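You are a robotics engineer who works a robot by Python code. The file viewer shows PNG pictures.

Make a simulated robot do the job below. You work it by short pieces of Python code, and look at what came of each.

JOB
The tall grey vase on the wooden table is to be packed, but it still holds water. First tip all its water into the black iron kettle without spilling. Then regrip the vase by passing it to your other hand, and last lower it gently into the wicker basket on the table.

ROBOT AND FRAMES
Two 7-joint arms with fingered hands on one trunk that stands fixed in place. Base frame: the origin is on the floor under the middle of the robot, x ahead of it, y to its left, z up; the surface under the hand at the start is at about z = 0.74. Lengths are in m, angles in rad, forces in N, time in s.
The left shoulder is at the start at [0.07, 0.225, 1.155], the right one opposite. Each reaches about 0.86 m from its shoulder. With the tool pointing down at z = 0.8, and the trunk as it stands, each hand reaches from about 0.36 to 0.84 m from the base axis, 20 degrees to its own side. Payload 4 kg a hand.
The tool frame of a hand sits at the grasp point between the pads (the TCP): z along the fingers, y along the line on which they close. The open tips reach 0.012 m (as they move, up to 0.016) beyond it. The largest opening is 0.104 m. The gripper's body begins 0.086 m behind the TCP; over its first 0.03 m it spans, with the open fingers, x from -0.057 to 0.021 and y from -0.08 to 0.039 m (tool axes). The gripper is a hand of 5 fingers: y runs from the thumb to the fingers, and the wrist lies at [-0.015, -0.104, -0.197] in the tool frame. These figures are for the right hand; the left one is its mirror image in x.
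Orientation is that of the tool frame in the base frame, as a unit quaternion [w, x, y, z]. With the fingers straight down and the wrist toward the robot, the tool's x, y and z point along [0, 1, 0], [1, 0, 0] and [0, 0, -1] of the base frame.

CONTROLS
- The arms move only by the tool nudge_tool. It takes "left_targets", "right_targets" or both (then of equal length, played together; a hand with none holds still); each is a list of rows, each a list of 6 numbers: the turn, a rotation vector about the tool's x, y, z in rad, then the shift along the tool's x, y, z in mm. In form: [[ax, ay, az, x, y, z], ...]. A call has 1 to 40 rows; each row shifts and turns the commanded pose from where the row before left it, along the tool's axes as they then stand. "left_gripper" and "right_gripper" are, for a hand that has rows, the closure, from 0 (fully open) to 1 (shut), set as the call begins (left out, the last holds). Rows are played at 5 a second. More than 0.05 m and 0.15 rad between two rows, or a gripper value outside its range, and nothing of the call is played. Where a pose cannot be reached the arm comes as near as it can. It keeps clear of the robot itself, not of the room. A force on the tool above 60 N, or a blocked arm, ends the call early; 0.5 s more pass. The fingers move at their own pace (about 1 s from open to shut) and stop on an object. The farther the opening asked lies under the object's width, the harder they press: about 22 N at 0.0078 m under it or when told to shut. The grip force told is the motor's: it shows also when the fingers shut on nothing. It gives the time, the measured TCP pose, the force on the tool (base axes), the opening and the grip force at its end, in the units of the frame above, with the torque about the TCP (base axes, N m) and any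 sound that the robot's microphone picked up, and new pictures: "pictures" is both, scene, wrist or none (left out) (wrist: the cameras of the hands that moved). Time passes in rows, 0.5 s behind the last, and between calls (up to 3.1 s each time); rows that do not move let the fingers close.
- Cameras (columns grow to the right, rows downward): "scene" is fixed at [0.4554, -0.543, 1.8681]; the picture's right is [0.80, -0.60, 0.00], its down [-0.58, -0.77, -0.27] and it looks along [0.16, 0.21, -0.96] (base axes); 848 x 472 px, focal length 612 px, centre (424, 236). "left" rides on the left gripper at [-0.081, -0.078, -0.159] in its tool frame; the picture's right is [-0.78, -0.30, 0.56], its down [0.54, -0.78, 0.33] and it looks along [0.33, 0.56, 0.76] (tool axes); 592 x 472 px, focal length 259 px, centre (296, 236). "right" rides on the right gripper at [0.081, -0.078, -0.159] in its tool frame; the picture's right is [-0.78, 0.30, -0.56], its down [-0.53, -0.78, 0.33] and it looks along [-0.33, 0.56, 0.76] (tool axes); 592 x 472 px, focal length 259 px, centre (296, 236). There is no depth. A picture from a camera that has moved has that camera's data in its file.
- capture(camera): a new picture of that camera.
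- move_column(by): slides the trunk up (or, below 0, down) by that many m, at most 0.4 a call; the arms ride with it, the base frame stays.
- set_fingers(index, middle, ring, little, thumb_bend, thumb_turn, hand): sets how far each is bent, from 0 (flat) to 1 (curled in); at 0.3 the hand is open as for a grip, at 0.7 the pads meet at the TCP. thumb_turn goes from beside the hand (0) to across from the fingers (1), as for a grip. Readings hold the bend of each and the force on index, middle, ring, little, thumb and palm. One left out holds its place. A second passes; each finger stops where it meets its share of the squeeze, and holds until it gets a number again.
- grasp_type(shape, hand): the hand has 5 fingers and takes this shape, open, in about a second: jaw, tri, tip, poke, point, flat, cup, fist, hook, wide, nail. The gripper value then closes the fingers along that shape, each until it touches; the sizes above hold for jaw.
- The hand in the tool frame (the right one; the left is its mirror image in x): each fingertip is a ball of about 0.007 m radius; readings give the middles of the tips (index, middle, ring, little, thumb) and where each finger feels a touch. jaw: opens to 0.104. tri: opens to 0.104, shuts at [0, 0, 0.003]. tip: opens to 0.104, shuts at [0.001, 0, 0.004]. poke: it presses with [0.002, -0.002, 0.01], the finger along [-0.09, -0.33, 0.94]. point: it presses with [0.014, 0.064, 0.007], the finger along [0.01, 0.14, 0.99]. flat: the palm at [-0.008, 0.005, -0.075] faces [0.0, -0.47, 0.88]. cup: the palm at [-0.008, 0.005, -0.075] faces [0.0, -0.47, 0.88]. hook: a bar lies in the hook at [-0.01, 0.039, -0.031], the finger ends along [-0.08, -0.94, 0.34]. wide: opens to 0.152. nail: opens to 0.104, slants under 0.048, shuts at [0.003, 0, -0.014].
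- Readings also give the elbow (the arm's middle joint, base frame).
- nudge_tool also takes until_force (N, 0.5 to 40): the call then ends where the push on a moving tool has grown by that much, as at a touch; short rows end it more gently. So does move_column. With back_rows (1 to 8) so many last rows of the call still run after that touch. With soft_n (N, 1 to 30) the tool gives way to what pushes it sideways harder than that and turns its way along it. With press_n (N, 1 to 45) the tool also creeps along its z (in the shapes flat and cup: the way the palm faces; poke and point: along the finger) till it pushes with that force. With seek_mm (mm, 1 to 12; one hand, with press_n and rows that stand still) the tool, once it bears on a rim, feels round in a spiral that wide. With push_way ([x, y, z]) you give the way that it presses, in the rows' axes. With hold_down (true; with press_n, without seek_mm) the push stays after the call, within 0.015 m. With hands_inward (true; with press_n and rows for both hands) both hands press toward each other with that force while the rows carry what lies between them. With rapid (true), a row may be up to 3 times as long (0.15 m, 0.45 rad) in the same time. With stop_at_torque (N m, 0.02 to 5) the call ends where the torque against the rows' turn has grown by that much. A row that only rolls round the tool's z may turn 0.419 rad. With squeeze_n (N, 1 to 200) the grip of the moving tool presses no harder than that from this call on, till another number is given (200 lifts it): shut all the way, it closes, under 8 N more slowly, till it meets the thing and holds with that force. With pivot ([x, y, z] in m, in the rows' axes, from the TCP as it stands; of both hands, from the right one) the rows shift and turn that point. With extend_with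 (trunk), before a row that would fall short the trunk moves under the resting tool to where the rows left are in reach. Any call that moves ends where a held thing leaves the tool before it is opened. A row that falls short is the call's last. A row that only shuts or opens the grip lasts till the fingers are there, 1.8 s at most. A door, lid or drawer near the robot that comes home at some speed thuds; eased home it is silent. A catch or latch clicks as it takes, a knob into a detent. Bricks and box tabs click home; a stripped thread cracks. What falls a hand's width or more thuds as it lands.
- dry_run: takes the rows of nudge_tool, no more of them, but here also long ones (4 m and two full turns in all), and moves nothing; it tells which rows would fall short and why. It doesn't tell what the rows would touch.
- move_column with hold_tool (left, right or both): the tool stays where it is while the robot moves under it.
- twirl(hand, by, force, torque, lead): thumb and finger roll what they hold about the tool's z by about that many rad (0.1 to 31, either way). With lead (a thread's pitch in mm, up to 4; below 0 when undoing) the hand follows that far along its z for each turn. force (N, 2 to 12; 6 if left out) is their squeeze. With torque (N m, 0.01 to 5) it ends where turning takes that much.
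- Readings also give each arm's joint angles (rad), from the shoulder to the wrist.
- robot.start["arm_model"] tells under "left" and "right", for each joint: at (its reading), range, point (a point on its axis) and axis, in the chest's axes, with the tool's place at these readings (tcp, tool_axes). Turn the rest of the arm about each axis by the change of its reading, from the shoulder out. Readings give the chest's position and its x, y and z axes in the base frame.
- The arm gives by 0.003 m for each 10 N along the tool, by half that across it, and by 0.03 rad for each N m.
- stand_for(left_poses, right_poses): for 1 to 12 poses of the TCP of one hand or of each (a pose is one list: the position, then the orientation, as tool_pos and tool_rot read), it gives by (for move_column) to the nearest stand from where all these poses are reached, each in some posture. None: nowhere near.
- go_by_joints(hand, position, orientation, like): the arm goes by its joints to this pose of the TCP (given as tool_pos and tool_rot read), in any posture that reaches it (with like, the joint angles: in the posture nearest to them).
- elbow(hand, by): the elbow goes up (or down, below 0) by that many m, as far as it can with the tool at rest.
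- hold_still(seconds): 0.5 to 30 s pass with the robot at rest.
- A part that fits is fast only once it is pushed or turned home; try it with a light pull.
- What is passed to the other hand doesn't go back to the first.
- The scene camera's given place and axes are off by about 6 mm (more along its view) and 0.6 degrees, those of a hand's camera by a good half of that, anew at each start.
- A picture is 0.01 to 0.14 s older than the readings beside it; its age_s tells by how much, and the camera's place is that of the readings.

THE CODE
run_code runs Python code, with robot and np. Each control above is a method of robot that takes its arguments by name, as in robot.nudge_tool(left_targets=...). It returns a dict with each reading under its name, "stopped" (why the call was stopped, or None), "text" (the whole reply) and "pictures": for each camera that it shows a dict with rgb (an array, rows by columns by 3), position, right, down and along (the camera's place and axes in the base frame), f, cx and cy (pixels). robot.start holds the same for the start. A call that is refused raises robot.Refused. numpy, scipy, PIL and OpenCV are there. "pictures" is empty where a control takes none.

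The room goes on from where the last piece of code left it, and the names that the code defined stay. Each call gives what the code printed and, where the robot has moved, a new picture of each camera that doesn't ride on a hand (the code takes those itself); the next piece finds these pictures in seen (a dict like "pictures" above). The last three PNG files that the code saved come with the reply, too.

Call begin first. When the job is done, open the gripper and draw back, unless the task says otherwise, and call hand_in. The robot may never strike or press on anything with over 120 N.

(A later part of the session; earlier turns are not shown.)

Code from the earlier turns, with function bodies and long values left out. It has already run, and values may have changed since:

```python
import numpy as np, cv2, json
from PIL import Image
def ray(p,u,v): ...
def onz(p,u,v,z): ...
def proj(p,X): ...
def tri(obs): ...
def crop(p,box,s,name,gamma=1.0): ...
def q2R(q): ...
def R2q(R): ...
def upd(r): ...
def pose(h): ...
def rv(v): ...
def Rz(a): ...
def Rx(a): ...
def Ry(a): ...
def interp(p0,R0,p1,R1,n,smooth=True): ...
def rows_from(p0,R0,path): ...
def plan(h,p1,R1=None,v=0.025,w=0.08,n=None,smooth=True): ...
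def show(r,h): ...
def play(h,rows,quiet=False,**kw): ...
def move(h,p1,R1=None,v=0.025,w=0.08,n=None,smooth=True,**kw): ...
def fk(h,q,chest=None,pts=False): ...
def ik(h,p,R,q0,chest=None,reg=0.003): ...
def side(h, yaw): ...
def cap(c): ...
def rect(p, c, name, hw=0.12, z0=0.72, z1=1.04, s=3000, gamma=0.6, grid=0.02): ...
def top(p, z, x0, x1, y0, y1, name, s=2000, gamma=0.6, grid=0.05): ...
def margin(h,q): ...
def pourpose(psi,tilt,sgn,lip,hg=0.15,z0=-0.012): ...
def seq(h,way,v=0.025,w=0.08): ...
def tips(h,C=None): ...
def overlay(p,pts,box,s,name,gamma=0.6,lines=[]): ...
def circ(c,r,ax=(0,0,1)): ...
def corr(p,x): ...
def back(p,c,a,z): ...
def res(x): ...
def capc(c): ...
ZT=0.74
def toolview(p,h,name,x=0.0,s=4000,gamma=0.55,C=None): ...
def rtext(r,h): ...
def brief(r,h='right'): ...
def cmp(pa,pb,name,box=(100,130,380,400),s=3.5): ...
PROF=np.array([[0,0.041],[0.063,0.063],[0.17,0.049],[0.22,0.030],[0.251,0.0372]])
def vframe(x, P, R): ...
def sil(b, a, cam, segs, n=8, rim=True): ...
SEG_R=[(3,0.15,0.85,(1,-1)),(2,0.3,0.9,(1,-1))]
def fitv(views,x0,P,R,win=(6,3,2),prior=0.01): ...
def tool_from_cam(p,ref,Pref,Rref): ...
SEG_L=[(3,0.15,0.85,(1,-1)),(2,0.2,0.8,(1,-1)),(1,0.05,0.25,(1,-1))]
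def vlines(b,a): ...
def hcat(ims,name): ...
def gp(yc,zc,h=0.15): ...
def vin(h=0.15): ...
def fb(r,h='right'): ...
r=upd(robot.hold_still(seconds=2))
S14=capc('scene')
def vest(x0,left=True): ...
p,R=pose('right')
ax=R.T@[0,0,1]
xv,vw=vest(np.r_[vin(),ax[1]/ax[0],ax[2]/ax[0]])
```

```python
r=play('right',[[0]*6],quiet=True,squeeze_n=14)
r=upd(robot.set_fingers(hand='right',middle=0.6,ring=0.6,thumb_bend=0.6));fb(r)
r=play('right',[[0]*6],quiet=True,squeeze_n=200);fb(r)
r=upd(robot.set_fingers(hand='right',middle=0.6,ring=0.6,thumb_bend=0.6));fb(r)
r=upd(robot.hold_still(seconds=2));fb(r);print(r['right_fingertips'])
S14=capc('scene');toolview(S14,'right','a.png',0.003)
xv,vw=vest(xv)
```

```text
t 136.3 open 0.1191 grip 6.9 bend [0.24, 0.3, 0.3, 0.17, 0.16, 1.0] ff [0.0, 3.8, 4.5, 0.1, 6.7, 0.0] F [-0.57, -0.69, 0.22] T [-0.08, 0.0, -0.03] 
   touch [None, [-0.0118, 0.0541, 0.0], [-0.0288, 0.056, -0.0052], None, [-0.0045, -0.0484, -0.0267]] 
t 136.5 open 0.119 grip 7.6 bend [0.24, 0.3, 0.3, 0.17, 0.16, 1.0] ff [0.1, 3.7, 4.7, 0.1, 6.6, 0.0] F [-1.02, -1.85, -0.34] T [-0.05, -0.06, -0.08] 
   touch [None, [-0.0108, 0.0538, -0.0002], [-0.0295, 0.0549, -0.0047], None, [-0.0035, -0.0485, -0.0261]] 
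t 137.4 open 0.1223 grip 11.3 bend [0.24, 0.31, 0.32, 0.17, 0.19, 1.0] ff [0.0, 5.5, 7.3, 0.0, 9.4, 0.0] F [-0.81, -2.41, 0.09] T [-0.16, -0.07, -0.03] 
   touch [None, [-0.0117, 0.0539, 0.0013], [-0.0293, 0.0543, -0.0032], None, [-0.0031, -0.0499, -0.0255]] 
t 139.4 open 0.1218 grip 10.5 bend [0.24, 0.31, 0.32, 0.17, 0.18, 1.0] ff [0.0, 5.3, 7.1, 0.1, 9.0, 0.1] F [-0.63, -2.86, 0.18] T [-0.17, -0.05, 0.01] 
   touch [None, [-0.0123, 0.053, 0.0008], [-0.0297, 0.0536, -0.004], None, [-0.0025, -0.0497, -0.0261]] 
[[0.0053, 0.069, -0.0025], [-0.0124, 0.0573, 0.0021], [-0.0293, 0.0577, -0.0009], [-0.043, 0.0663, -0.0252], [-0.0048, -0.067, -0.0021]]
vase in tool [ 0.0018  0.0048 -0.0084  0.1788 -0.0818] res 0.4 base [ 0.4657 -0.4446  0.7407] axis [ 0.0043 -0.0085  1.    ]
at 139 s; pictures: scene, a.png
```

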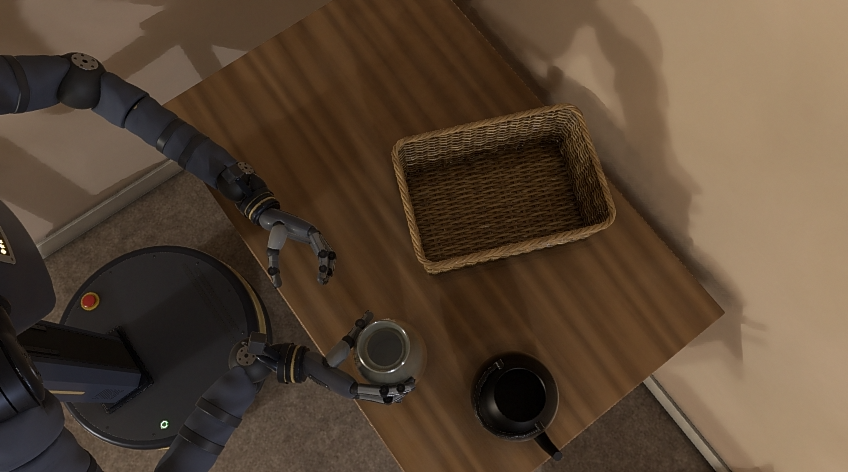

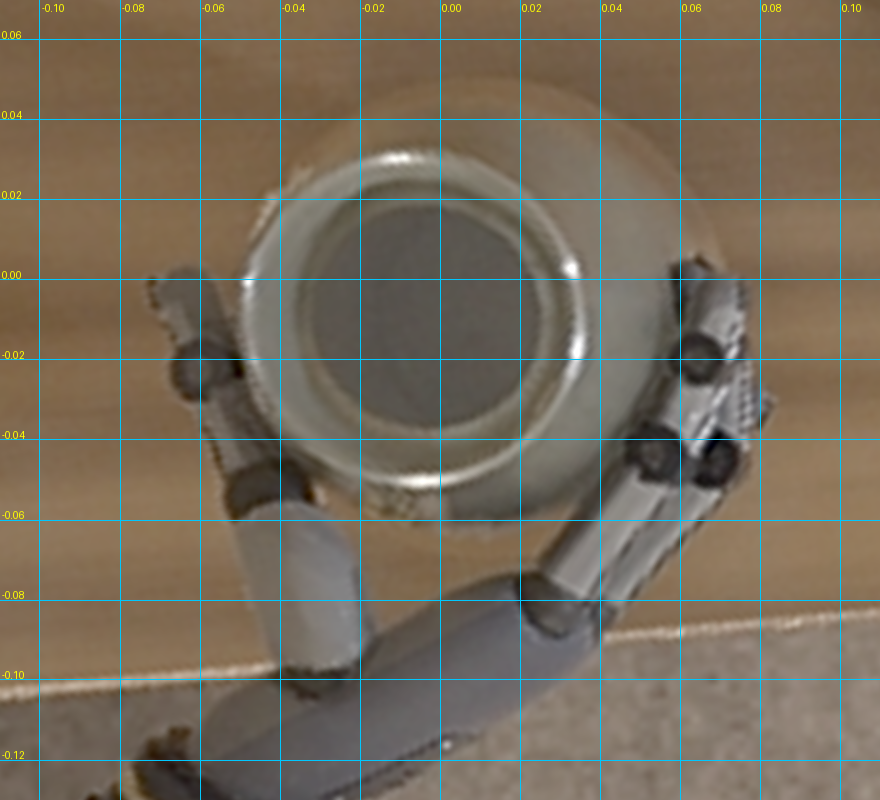

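```python
r=play('right',[[0,0,0,0,1,0]]*3+[[0]*6]*2,quiet=True);fb(r)
r=upd(robot.set_fingers(hand='right',thumb_bend=1.0));fb(r)
r=upd(robot.hold_still(seconds=1.5));fb(r)
r=upd(robot.set_fingers(hand='right',thumb_bend=1.0,middle=1.0,ring=1.0));fb(r)
r=upd(robot.hold_still(seconds=1.5));fb(r);print(r['right_fingertips'])
S14=capc('scene');toolview(S14,'right','a.png',0.003)
xv,vw=vest(xv)
```

```text
t 140.8 open 0.1223 grip 11.6 bend [0.24, 0.32, 0.32, 0.17, 0.17, 1.0] ff [0.0, 4.3, 6.4, 0.0, 11.2, 0.0] F [-0.09, 0.28, -1.47] T [-0.1, -0.1, -0.01] 
   touch [None, [-0.0123, 0.0528, 0.0014], [-0.0287, 0.0526, -0.0049], None, [-0.0031, -0.0501, -0.0259]] 
t 141.6 open 0.1233 grip 9.6 bend [0.24, 0.32, 0.33, 0.17, 0.17, 1.0] ff [0.0, 4.3, 5.4, 0.0, 9.5, 0.1] F [-0.97, -0.13, -0.72] T [-0.09, -0.08, 0.0] 
   touch [None, [-0.0119, 0.0521, 0.0009], [-0.0294, 0.0518, -0.0033], None, [-0.0037, -0.051, -0.0278]] 
t 143.1 open 0.1232 grip 9.5 bend [0.24, 0.32, 0.33, 0.17, 0.17, 1.0] ff [0.0, 4.4, 5.6, 0.0, 9.5, 0.1] F [-0.84, 0.16, -0.49] T [-0.14, -0.05, -0.02] 
   touch [None, [-0.0124, 0.0514, 0.0016], [-0.029, 0.051, -0.0027], None, [-0.0037, -0.0512, -0.027]] 
t 144.0 open 0.124 grip 12.1 bend [0.24, 0.33, 0.33, 0.17, 0.16, 1.0] ff [0.0, 5.9, 6.9, 0.0, 11.0, 0.1] F [-1.16, -0.75, -0.86] T [-0.15, -0.07, -0.1] 
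   touch [None, [-0.0122, 0.0514, 0.0017], [-0.0291, 0.0508, -0.0025], None, [-0.0029, -0.0528, -0.0272]] 
t 145.5 open 0.1239 grip 12.4 bend [0.24, 0.33, 0.33, 0.17, 0.16, 1.0] ff [0.0, 6.1, 7.0, 0.0, 10.7, 0.0] F [-1.2, -1.79, -0.47] T [-0.2, -0.05, -0.06] 
   touch [None, [-0.0119, 0.0504, 0.0016], [-0.0284, 0.0513, -0.0021], None, [-0.0023, -0.0526, -0.0261]] 
[[0.0053, 0.069, -0.0025], [-0.0116, 0.0567, 0.0028], [-0.0288, 0.0553, -0.0003], [-0.043, 0.0663, -0.0252], [-0.0053, -0.0694, -0.0033]]
vase in tool [ 0.0026  0.0017 -0.0077  0.1727 -0.0855] res 0.35 base [ 0.4664 -0.4465  0.7418] axis [ 0.0011 -0.0052  1.    ]
at 146 s; pictures: scene, a.png
```

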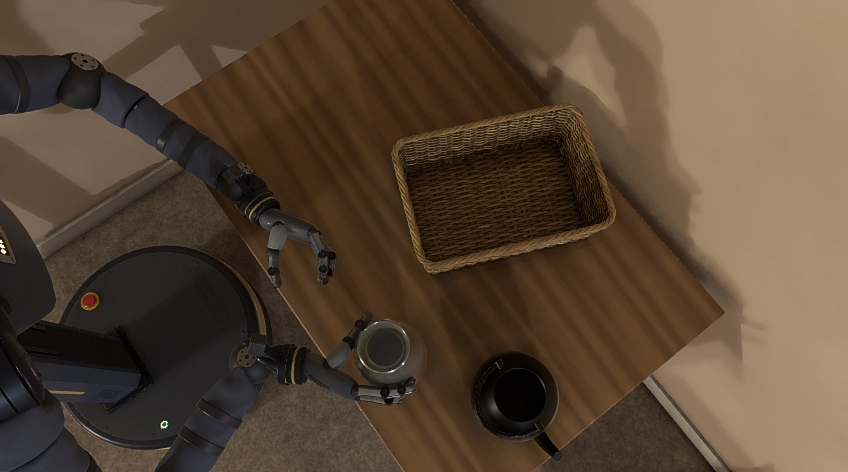

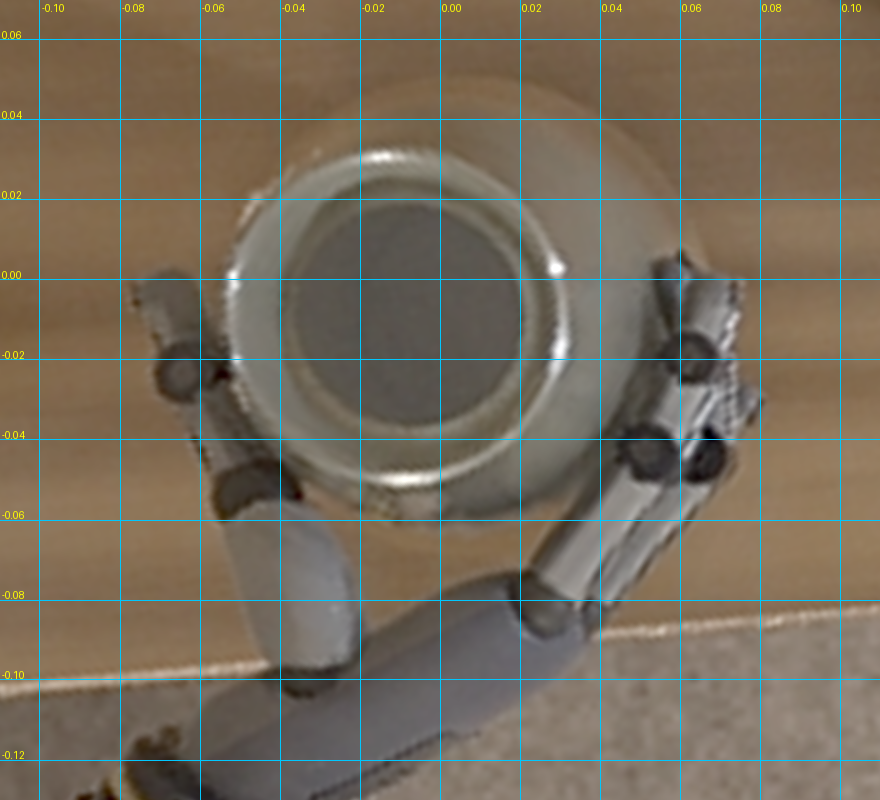

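```python
for i in range(3):
    r=play('right',[[0,0,0,1,0.16,-0.09]]*2+[[0]*6]*4,quiet=True);fb(r);print(r['right_tool_pos'])
xv,vw=vest(xv)
r=upd(robot.hold_still(seconds=4));fb(r)
xv,vw=vest(xv)
```

```text
t 146.8 open 0.1244 grip 12.3 bend [0.24, 0.33, 0.33, 0.17, 0.15, 1.0] ff [0.0, 5.9, 6.7, 0.1, 11.3, 0.0] F [-0.2, -0.73, -4.83] T [-0.12, -0.09, -0.01] 
   touch [None, [-0.012, 0.0504, 0.0026], [-0.0301, 0.0508, -0.0027], None, [-0.0033, -0.0523, -0.0273]] 
[0.4752, -0.4461, 0.8905]
t 148.1 open 0.1246 grip 11.7 bend [0.24, 0.34, 0.34, 0.17, 0.15, 1.0] ff [0.0, 5.8, 6.2, 0.0, 11.8, 0.0] F [0.11, 0.21, -8.74] T [0.02, -0.1, 0.0] 
   touch [None, [-0.0116, 0.0497, 0.0024], [-0.0291, 0.0508, -0.0024], None, [-0.004, -0.0514, -0.027]] 
[0.4752, -0.4461, 0.8908]
t 149.4 open 0.1246 grip 12.1 bend [0.24, 0.34, 0.34, 0.17, 0.15, 1.0] ff [0.0, 5.9, 5.9, 0.0, 11.6, 0.1] F [0.26, 0.06, -8.69] T [-0.02, -0.11, -0.04] 
   touch [None, [-0.0118, 0.0498, 0.0013], [-0.0294, 0.0498, -0.0024], None, [-0.0036, -0.0519, -0.0266]] 
[0.4743, -0.4454, 0.8932]
vase in tool [ 0.0015 -0.0001 -0.0058  0.214  -0.0138] res 0.3 base [ 0.4584 -0.4364  0.7458] axis [ 0.0689 -0.0545  0.9961]
t 153.4 open 0.1245 grip 11.7 bend [0.24, 0.34, 0.34, 0.17, 0.15, 1.0] ff [0.1, 5.8, 5.9, 0.0, 11.6, 0.0] F [-0.07, -0.01, -8.89] T [0.02, -0.1, -0.01] 
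   touch [None, [-0.0121, 0.0496, 0.0009], [-0.0299, 0.0501, -0.0017], None, [-0.004, -0.0525, -0.0276]] 
vase in tool [ 0.0012  0.0012 -0.0059  0.1641 -0.0184] res 0.33 base [ 0.4581 -0.4449  0.7453] axis [ 0.0689 -0.0062  0.9976]
at 153 s; pictures: scene
```

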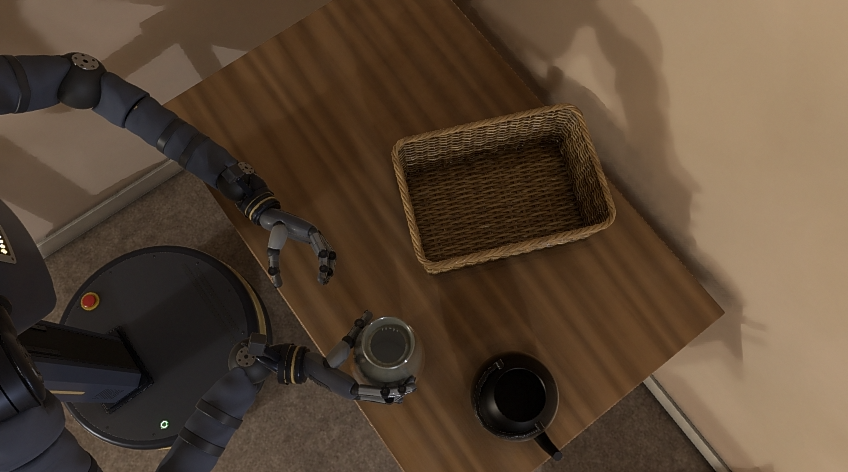

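```python
p,R=pose('right')
r=move('right',p+[0,0,-0.003],R,n=4,quiet=True);fb(r)
p,R=pose('right');b,a=vframe(xv,p,R)
d=np.array([a[0],a[1],0]);d/=np.linalg.norm(d)
piv=np.r_[b[:2]+0.041*d[:2],0.74];w=np.cross(a,[0,0,1]);w=w/np.linalg.norm(w)*np.radians(3.5)
path=[(piv+rv(w*s)@(p-piv),rv(w*s)@R) for s in 0.5-0.5*np.cos(np.pi*np.arange(1,9)/8)]
r=play('right',rows_from(p,R,path)+[[0]*6]*3,quiet=True);fb(r)
xv,vw=vest(xv)
```

```text
t 154.4 open 0.1245 grip 12.3 bend [0.24, 0.34, 0.34, 0.17, 0.15, 1.0] ff [0.0, 6.0, 6.0, 0.0, 11.7, 0.1] F [-1.1, -0.3, -4.7] T [-0.03, -0.02, 0.02] 
   touch [None, [-0.0125, 0.05, 0.0024], [-0.0296, 0.0497, -0.002], None, [-0.0042, -0.052, -0.0269]] 
t 156.6 open 0.1243 grip 12.3 bend [0.24, 0.34, 0.34, 0.17, 0.15, 0.99] ff [0.0, 6.3, 6.7, 0.1, 10.8, 0.0] F [-1.02, -2.16, -3.51] T [-0.17, 0.01, -0.01] 
   touch [None, [-0.0125, 0.0498, 0.0018], [-0.0288, 0.0518, -0.0021], None, [-0.003, -0.0517, -0.0262]] 
vase in tool [ 0.0009  0.0012 -0.0064  0.1622 -0.0216] res 0.42 base [ 0.4576 -0.4441  0.7415] axis [0.0075 0.0001 1.    ]
at 157 s; pictures: scene
```

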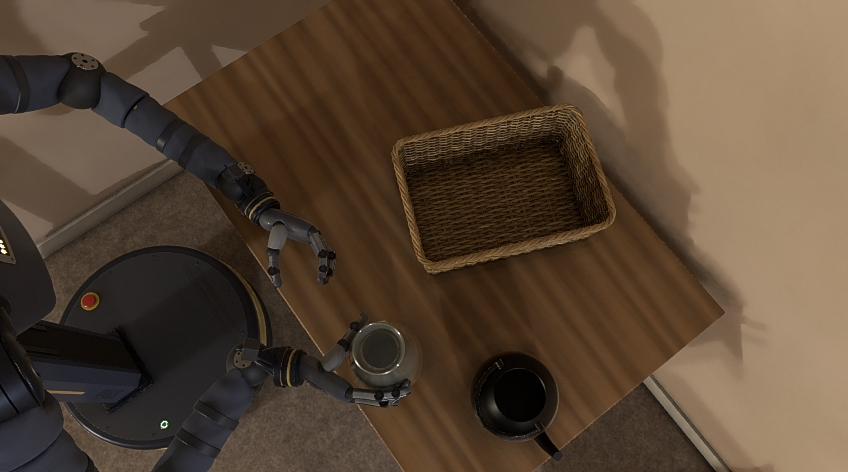

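```python
r=play('right',[[0,0,0,-0.8,0.6,0]]*2+[[0]*6]*2,quiet=True);fb(r)
r=play('right',[[0]*6]*6,quiet=True,right_gripper=0.0);fb(r)
r=play('right',[[0,0,0,0,0,-5]]*6,quiet=True);fb(r)
p,R=pose('right');ax=R.T@[0,0,1];VC=np.array([0.4577,-0.4441]);xv,vw=vest(np.r_[vin(),ax[1]/ax[0],ax[2]/ax[0]])
S15=capc('scene');_=overlay(S15,[],(330,290,470,430),6,'a.png',lines=vlines(np.r_[VC,ZT],np.array([0,0,1.]))[1:])
hs=np.arange(0.006,0.251,0.001);rr=np.interp(hs,PROF[:,0],PROF[:,1])-0.003
def held(t):
    t=np.radians(t);lev=np.max((hs*np.cos(t)-rr*np.sin(t))[hs>0.2])
    d=np.clip((hs*np.cos(t)-lev)/np.sin(t),-rr,rr)
    return ((rr**2*np.arccos(d/rr)-d*np.sqrt(rr**2-d**2))[hs<(0.221 if t>np.radians(77) else 1)]).sum()*0.001*1e6
print([(t,round(held(t))) for t in [30,50,60,70,75,80,85,90,95,100,105,110,115]])
```

```text
t 157.5 open 0.1243 grip 12.1 bend [0.24, 0.34, 0.34, 0.17, 0.15, 0.99] ff [0.0, 6.0, 6.0, 0.0, 11.2, 0.1] F [-1.84, -0.69, -1.56] T [-0.06, 0.05, 0.01] 
   touch [None, [-0.0124, 0.0495, 0.0024], [-0.0296, 0.05, -0.0023], None, [-0.0035, -0.0523, -0.0266]] 
t 160.4 open 0.152 grip 0.2 bend [0.15, 0.16, 0.13, 0.0, 0.0, 1.0] ff [0.0, 0.0, 0.0, 0.0, 2.5, 0.0] F [-0.71, 0.71, 0.41] T [0.06, 0.04, -0.07] 
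   touch [None, None, None, None, [-0.0075, -0.0384, -0.0472]] 
t 162.0 open 0.152 grip 0.1 bend [0.15, 0.16, 0.13, 0.0, 0.0, 1.0] ff [0.1, 0.0, 0.0, 0.1, 0.0, 0.1] F [0.1, 0.3, -0.8] T [0.02, -0.02, 0.0] 
   touch None 
vase in tool [ 0.0019 -0.0005  0.023   0.1672 -0.0261] res 0.43 base [ 0.4573 -0.4435  0.7408] axis [ 0.0026 -0.0043  1.    ]
[(30, 1650), (50, 1566), (60, 1442), (70, 1138), (75, 902), (80, 673), (85, 470), (90, 283), (95, 131), (100, 39), (105, 6), (110, 0), (115, 0)]
at 162 s; pictures: scene, a.png
```

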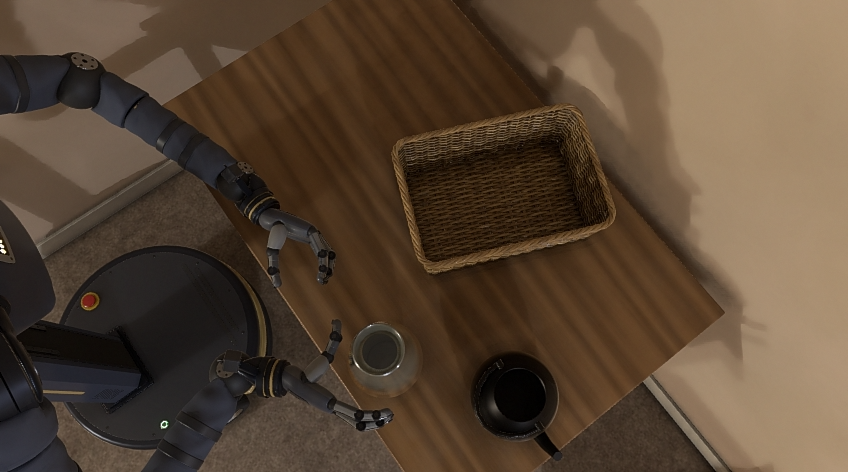

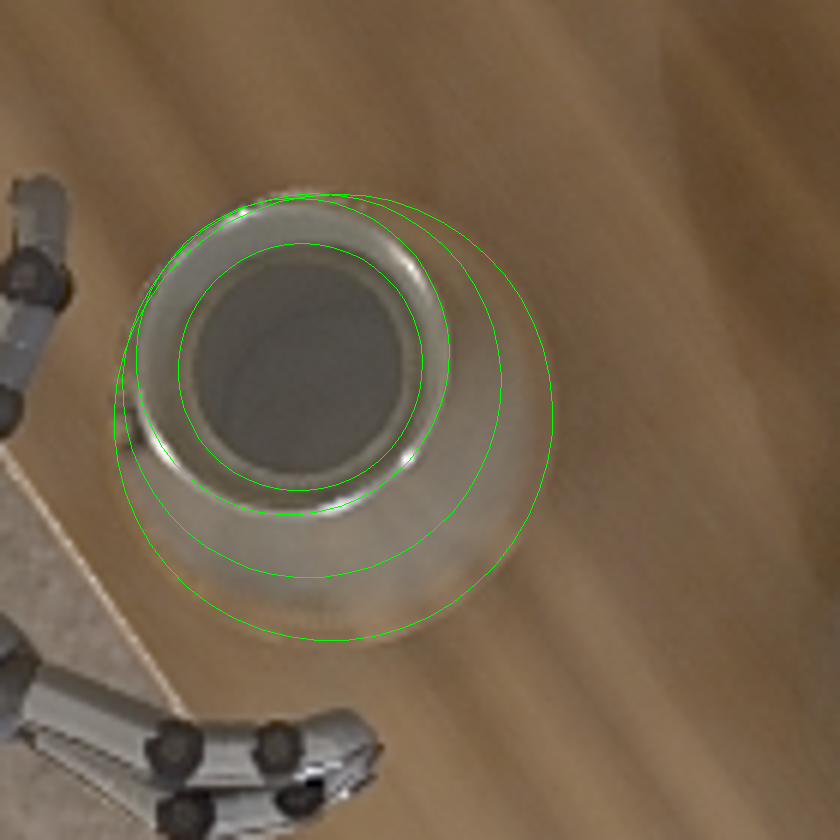

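```python
Rn=side('right',-5)@Rz(-15)@Ry(-8)
def npose(yc,zc,h=0.223): return np.r_[VC,ZT+h]-Rn@np.array([0,yc,zc])
r=move('right',npose(0,0.03),Rn,v=0.01,w=0.03,quiet=True);fb(r)
r=move('right',npose(0,-0.012),Rn,v=0.006,quiet=True);fb(r)
for zc in [-0.018,-0.023]:
    r=move('right',npose(0.0,zc),Rn,n=3,quiet=True);print(vin(0.223),r['right_finger forces'],r.get('right_touch'))
    if max(r['right_finger forces'])>0.25: break
for g_ in [0.25,0.38,0.46,0.52]:
    r=play('right',[[0]*6]*3,quiet=True,right_gripper=g_,squeeze_n=2);fb(r)
    if max(r['right_finger forces'])>0.35: break
S16=capc('scene');toolview(S16,'right','a.png',0.003);L16=capc('left');_=rect(L16,VC,'b.png');R16=capc('right');_=crop(R16,(0,0,592,472),2,'c.png',0.7)
```

```text
t 164.9 open 0.152 grip 0.0 bend [0.15, 0.16, 0.13, 0.0, 0.0, 1.0] ff [0.1, 0.0, 0.1, 0.1, 0.0, 0.0] F [0.4, 0.4, 0.2] T [-0.01, 0.03, -0.02] 
   touch None 
t 167.2 open 0.152 grip 0.1 bend [0.15, 0.16, 0.13, 0.0, 0.0, 1.0] ff [0.0, 0.0, 0.0, 0.0, 0.0, 0.1] F [-1.2, 0.0, -1.0] T [-0.01, -0.02, 0.02] 
   touch None 
[ 0.0011 -0.0014 -0.0187] [0.1, 0.0, 0.0, 0.1, 0.0, 0.1] None
[-0.0002 -0.0012 -0.0223] [0.0, 0.0, 0.0, 0.1, 0.0, 0.0] None
t 171.8 open 0.1153 grip 0.1 bend [0.28, 0.28, 0.26, 0.25, 0.18, 0.97] ff [0.0, 0.1, 0.0, 0.0, 0.0, 0.0] F [0.03, 0.12, 0.09] T [-0.02, 0.03, 0.04] 
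   touch None 
t 173.5 open 0.0954 grip 0.0 bend [0.33, 0.33, 0.34, 0.34, 0.33, 0.98] ff [1.2, 0.0, 0.1, 0.0, 0.0, 0.0] F [-0.73, -0.72, -0.06] T [0.03, -0.04, 0.05] 
   touch [[0.0112, 0.0342, -0.0427], None, None, None, None] 
dist 0.37329224000452316 right [-0.9977 -0.0677  0.    ] camz 0.9183119281726119
at 174 s; pictures: scene, a.png, b.png, c.png
```

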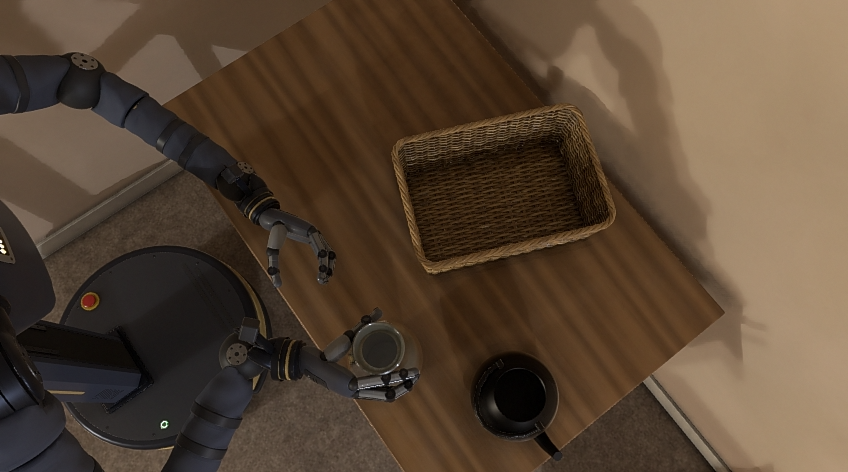

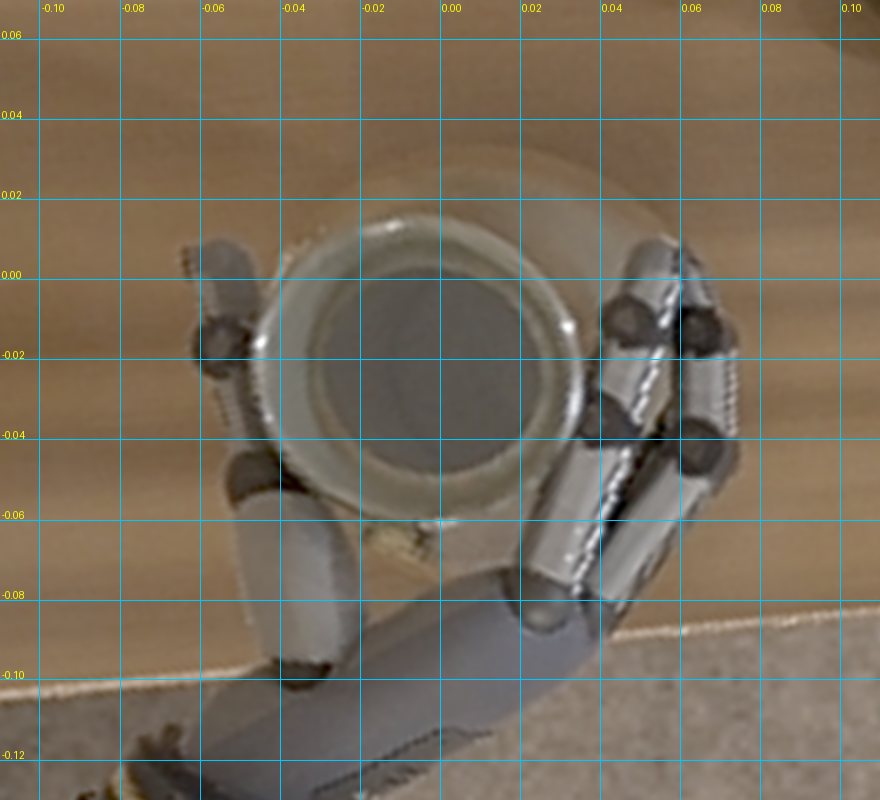

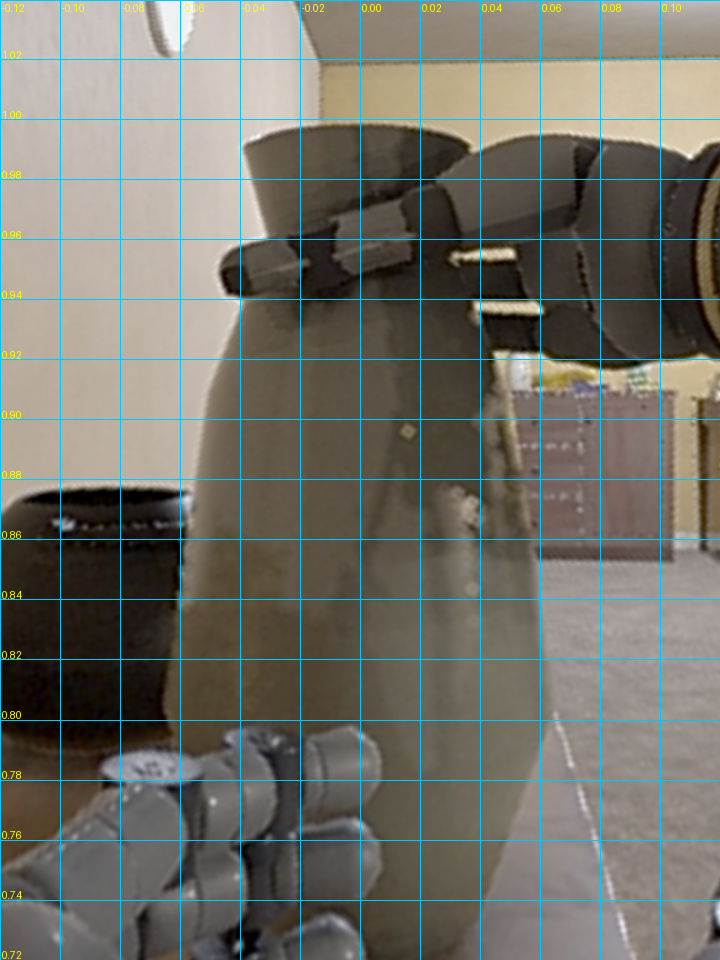

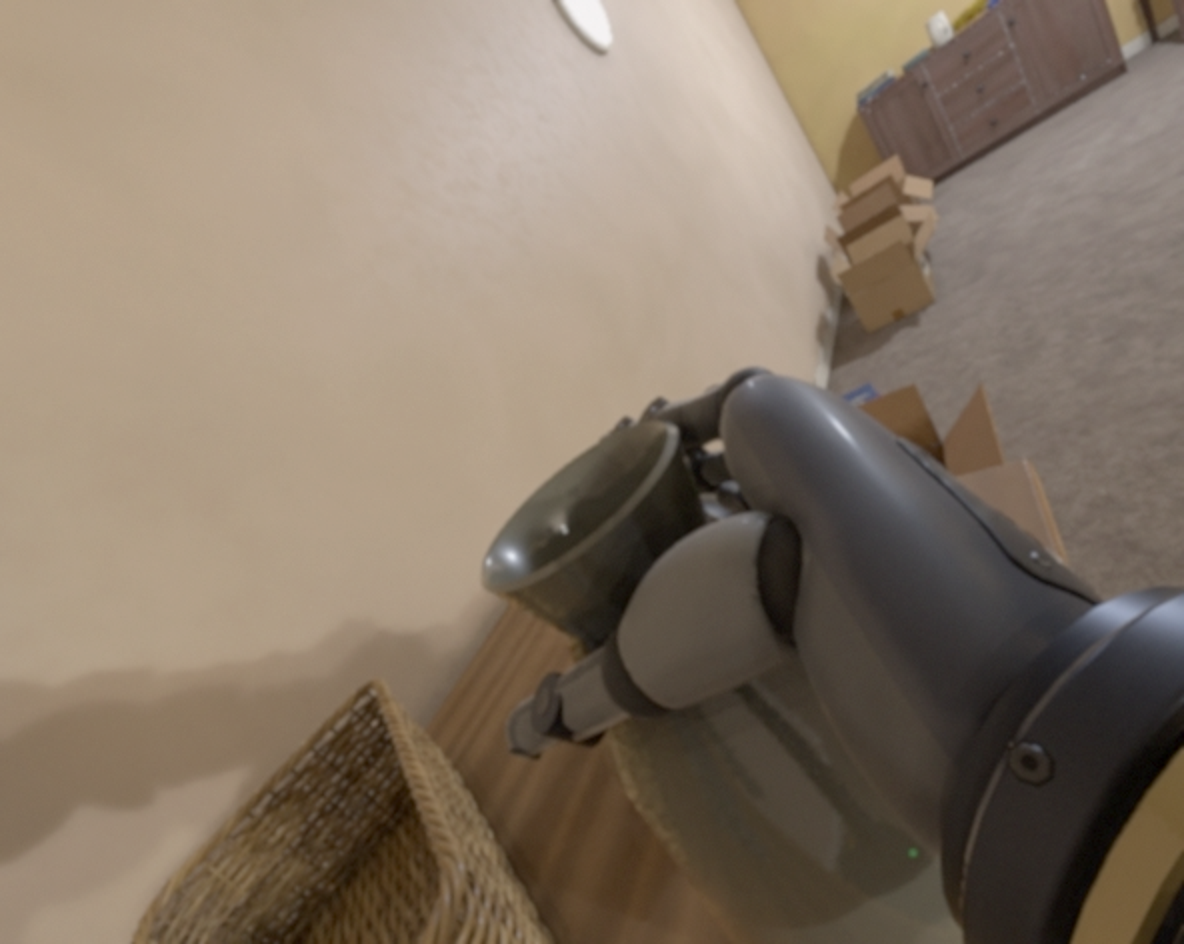

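```python
r=play('right',[[0]*6]*3,quiet=True,right_gripper=0.28)
Rn=side('right',-5)@Rz(-12)@Ry(-3)
r=move('right',npose(0.0,-0.020,0.217),Rn,n=6,quiet=True);fb(r);print(vin(0.217))
for g_ in [0.40,0.47,0.53,0.58]:
    r=play('right',[[0]*6]*3,quiet=True,right_gripper=g_,squeeze_n=2);fb(r)
    if max(r['right_finger forces'])>0.35: break
S16=capc('scene');toolview(S16,'right','a.png',0.003)
```

```text
t 175.9 open 0.1102 grip 0.1 bend [0.3, 0.29, 0.29, 0.28, 0.36, 0.97] ff [0.2, 0.0, 0.1, 0.0, 0.0, 0.1] F [0.2, 0.1, -0.2] T [0.02, 0.01, 0.02] 
   touch None 
[-0.0002  0.0006 -0.019 ]
t 178.0 open 0.0954 grip 0.1 bend [0.35, 0.35, 0.35, 0.37, 0.33, 0.98] ff [1.4, 0.0, 0.1, 0.1, 0.0, 0.0] F [-0.36, -0.57, 0.16] T [0.03, -0.01, 0.05] 
   touch [[0.0124, 0.0317, -0.0344], None, None, None, None]
at 178 s; pictures: scene, a.png
```

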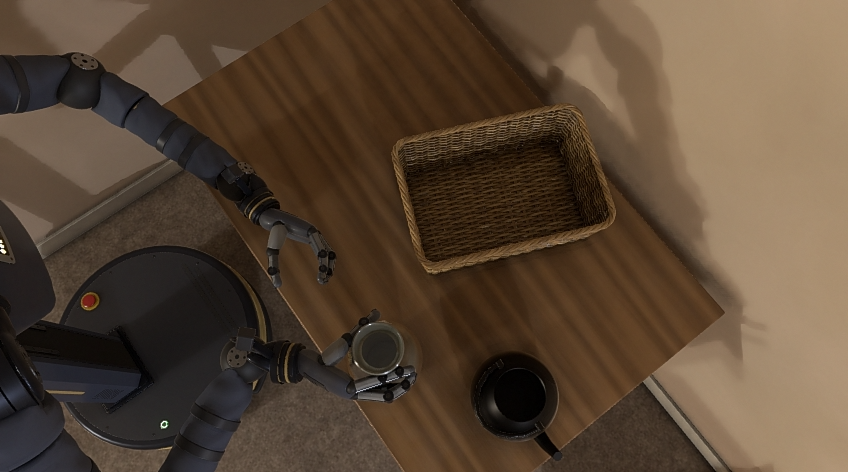

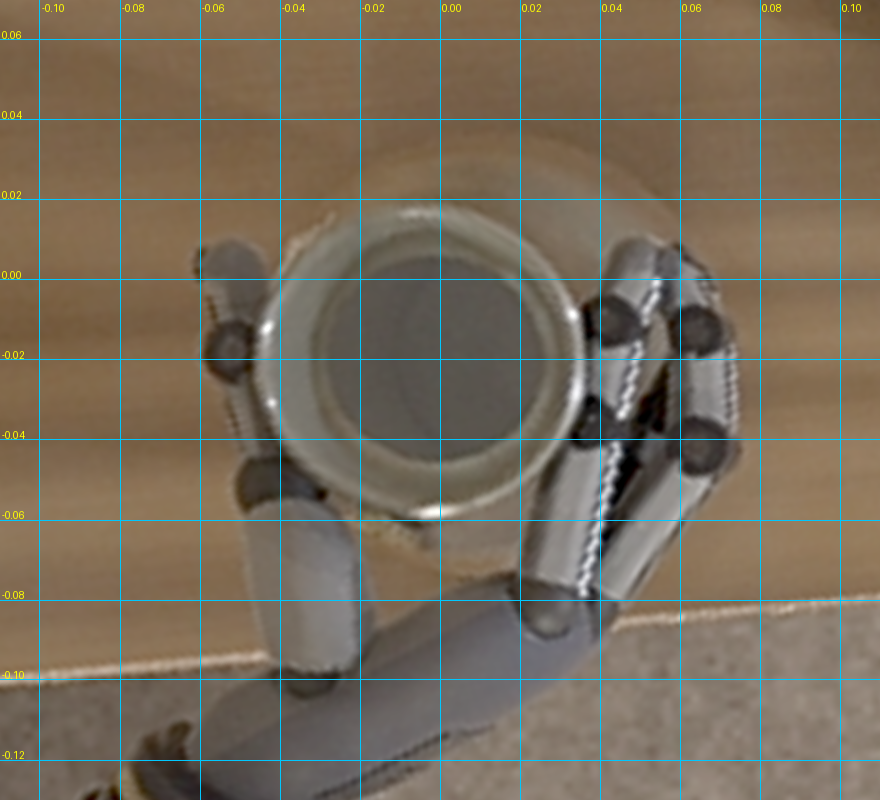

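```python
r=play('right',[[0,0,0,0,1,0]]*2+[[0]*6]*2,quiet=True)
r=play('right',[[0]*6]*10,quiet=True,right_gripper=1.0,squeeze_n=4);fb(r)
S16=capc('scene');toolview(S16,'right','b.png',0.003)
r=play('right',[[0]*6]*8,quiet=True,right_gripper=1.0,squeeze_n=10);fb(r);print(r['right_fingertips'])
S16=capc('scene');toolview(S16,'right','a.png',0.003)
```

```text
t 182.6 open 0.0533 grip 3.9 bend [0.52, 0.56, 0.51, 0.44, 0.45, 0.99] ff [2.3, 2.1, 0.8, 0.0, 3.2, 0.0] F [0.2, -0.89, 0.45] T [0.03, -0.01, 0.01] 
   touch [[0.0108, 0.0332, -0.0219], [-0.0121, 0.021, 0.0011], [-0.0289, 0.0274, -0.0022], None, [-0.0032, -0.0404, -0.0174]] 
t 184.3 open 0.0496 grip 10.1 bend [0.54, 0.57, 0.52, 0.44, 0.47, 0.99] ff [5.5, 4.4, 1.7, 1.5, 10.5, 0.0] F [0.65, -1.92, 2.14] T [0.02, 0.05, 0.02] 
   touch [[0.0092, 0.0296, -0.0071], [-0.0115, 0.0205, 0.001], [-0.0289, 0.027, -0.0024], [-0.0452, 0.0283, -0.0357], [-0.0036, -0.0402, -0.0173]] 
[[0.0064, 0.0284, 0.0035], [-0.0108, 0.0237, 0.0037], [-0.0269, 0.031, -0.0005], [-0.0417, 0.0412, -0.0124], [0.0009, -0.0392, 0.0025]]
at 184 s; pictures: scene, b.png, a.png
```

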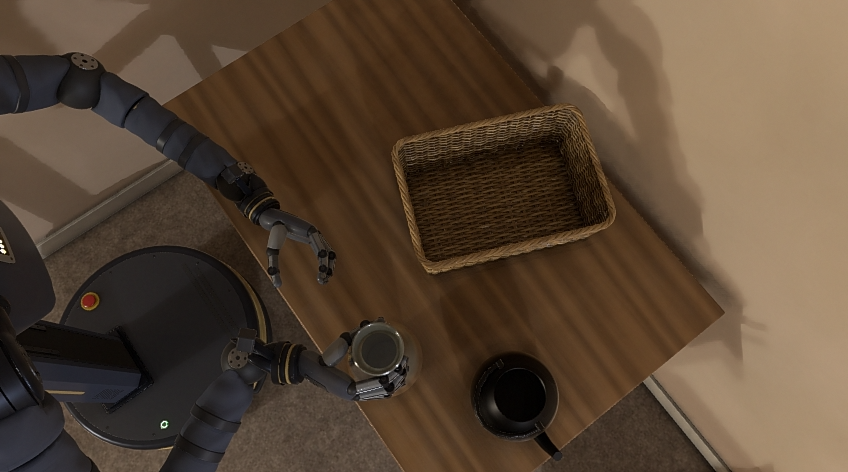

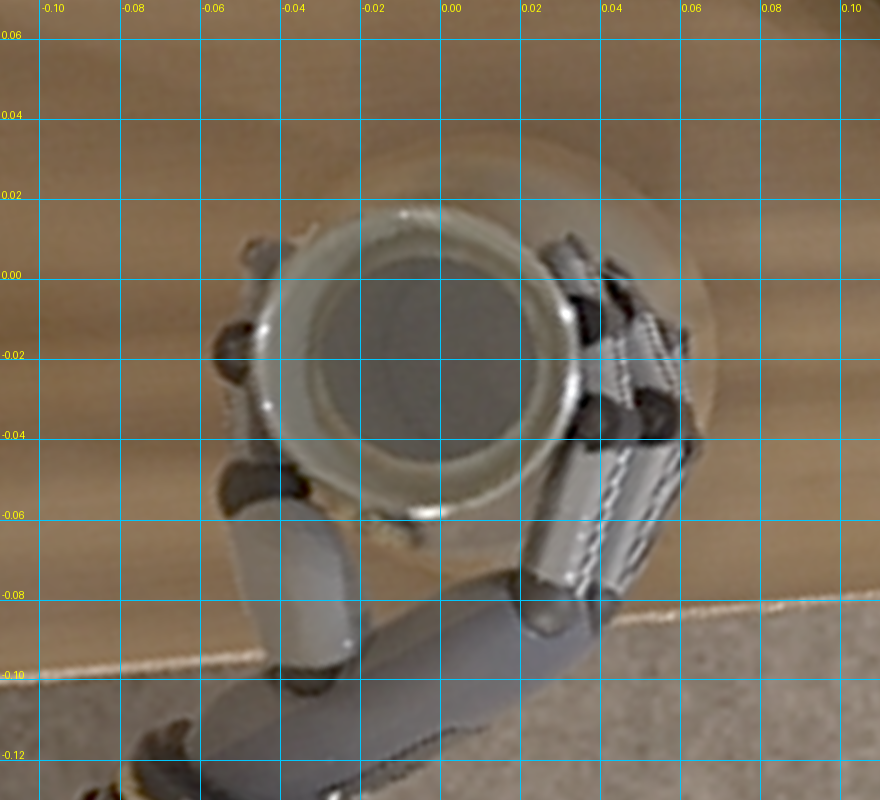

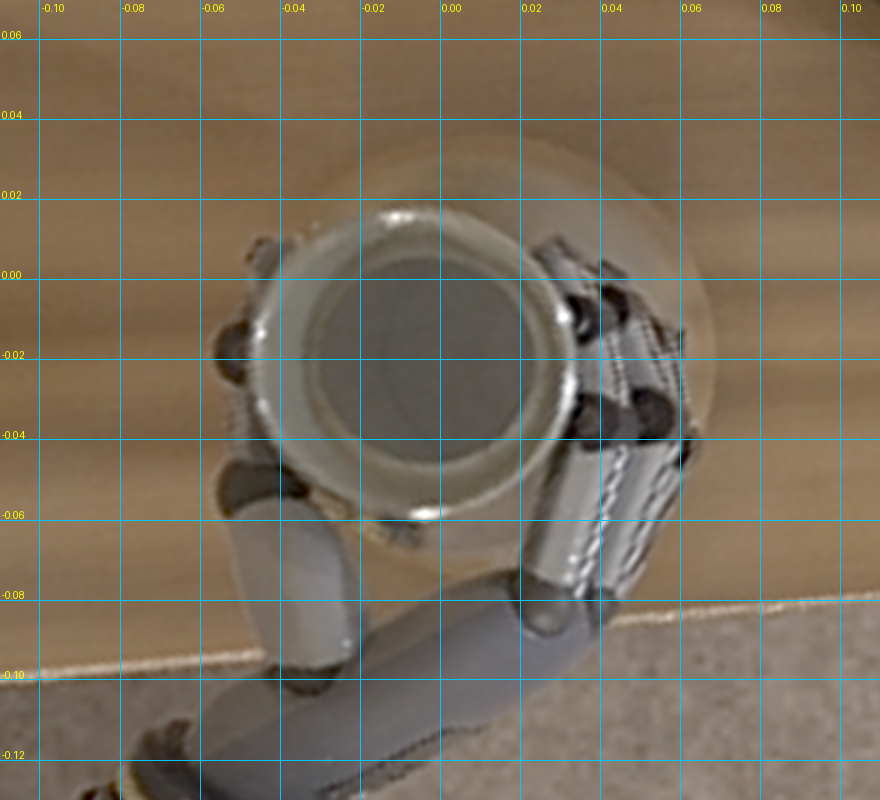

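```python
r=play('right',[[0]*6]*10,quiet=True,right_gripper=1.0,squeeze_n=200);fb(r)
Ra=capc('right');La=capc('left');Sa=capc('scene')
p,R=pose('right');r=move('right',p+[0,0,0.014],R,n=8,quiet=True);fb(r)
r=upd(robot.hold_still(seconds=1.5));fb(r);Rb=capc('right');Lb=capc('left')
r=upd(robot.hold_still(seconds=8));fb(r);Rc=capc('right');Lc=capc('left');Sc=capc('scene')
def cmp2(pa,pb,box,s):
    a=crop(pa,box,s,'tmp.jpg',0.6).convert('L');b=crop(pb,box,s,'tmp.jpg',0.6).convert('L');return Image.merge('RGB',(a,b,b))
hcat([cmp2(Ra,Rb,(220,180,400,400),4),cmp2(Rb,Rc,(220,180,400,400),4)],'a.png')
hcat([cmp2(Lb,Lc,(250,100,470,320),3.5),rect(Lc,VC,None)],'b.png');toolview(Sc,'right','c.png',0.003)
```

```text
t 186.4 open 0.0474 grip 21.8 bend [0.56, 0.58, 0.53, 0.44, 0.48, 0.99] ff [14.8, 7.9, 2.8, 0.9, 25.2, 0.1] F [0.58, -1.51, 2.29] T [0.22, 0.04, -0.03] 
   touch [[0.0078, 0.0296, -0.0085], [-0.0118, 0.0188, 0.0014], [-0.0287, 0.025, -0.0033], [-0.0452, 0.0274, -0.037], [-0.0021, -0.0393, -0.0181]] 
t 189.1 open 0.0421 grip 22.3 bend [0.59, 0.6, 0.54, 0.43, 0.5, 1.0] ff [11.4, 5.3, 3.4, 2.3, 22.4, 0.1] F [-0.2, -0.1, -9.4] T [0.1, -0.19, -0.03] 
   touch [[0.0086, 0.029, -0.0188], [-0.0115, 0.0153, 0.0015], [-0.029, 0.0248, -0.0011], [-0.0472, 0.0294, -0.038], [-0.0023, -0.037, -0.0204]] 
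t 190.6 open 0.0421 grip 21.8 bend [0.59, 0.6, 0.54, 0.44, 0.5, 1.0] ff [10.8, 5.1, 4.9, 3.2, 23.2, 0.0] F [0.15, -0.28, -8.84] T [0.04, -0.19, 0.02] 
   touch [[0.0088, 0.0285, -0.0178], [-0.0123, 0.0163, 0.0003], [-0.0293, 0.0252, -0.0031], [-0.0464, 0.0285, -0.037], [-0.0022, -0.0368, -0.02]] 
t 198.6 open 0.0421 grip 22.0 bend [0.58, 0.61, 0.54, 0.43, 0.5, 1.0] ff [12.5, 6.2, 5.0, 2.0, 23.8, 0.0] F [0.02, 0.0, -8.76] T [0.01, -0.13, -0.01] 
   touch [[0.0105, 0.029, -0.0193], [-0.0114, 0.0157, 0.0021], [-0.0291, 0.0255, -0.0032], [-0.0462, 0.028, -0.0384], [-0.0008, -0.0366, -0.0202]] 
dist 0.3726495407560976 right [-0.9978 -0.066   0.    ] camz 0.9178114471149251
at 199 s; pictures: scene, a.png, b.png, c.png
```

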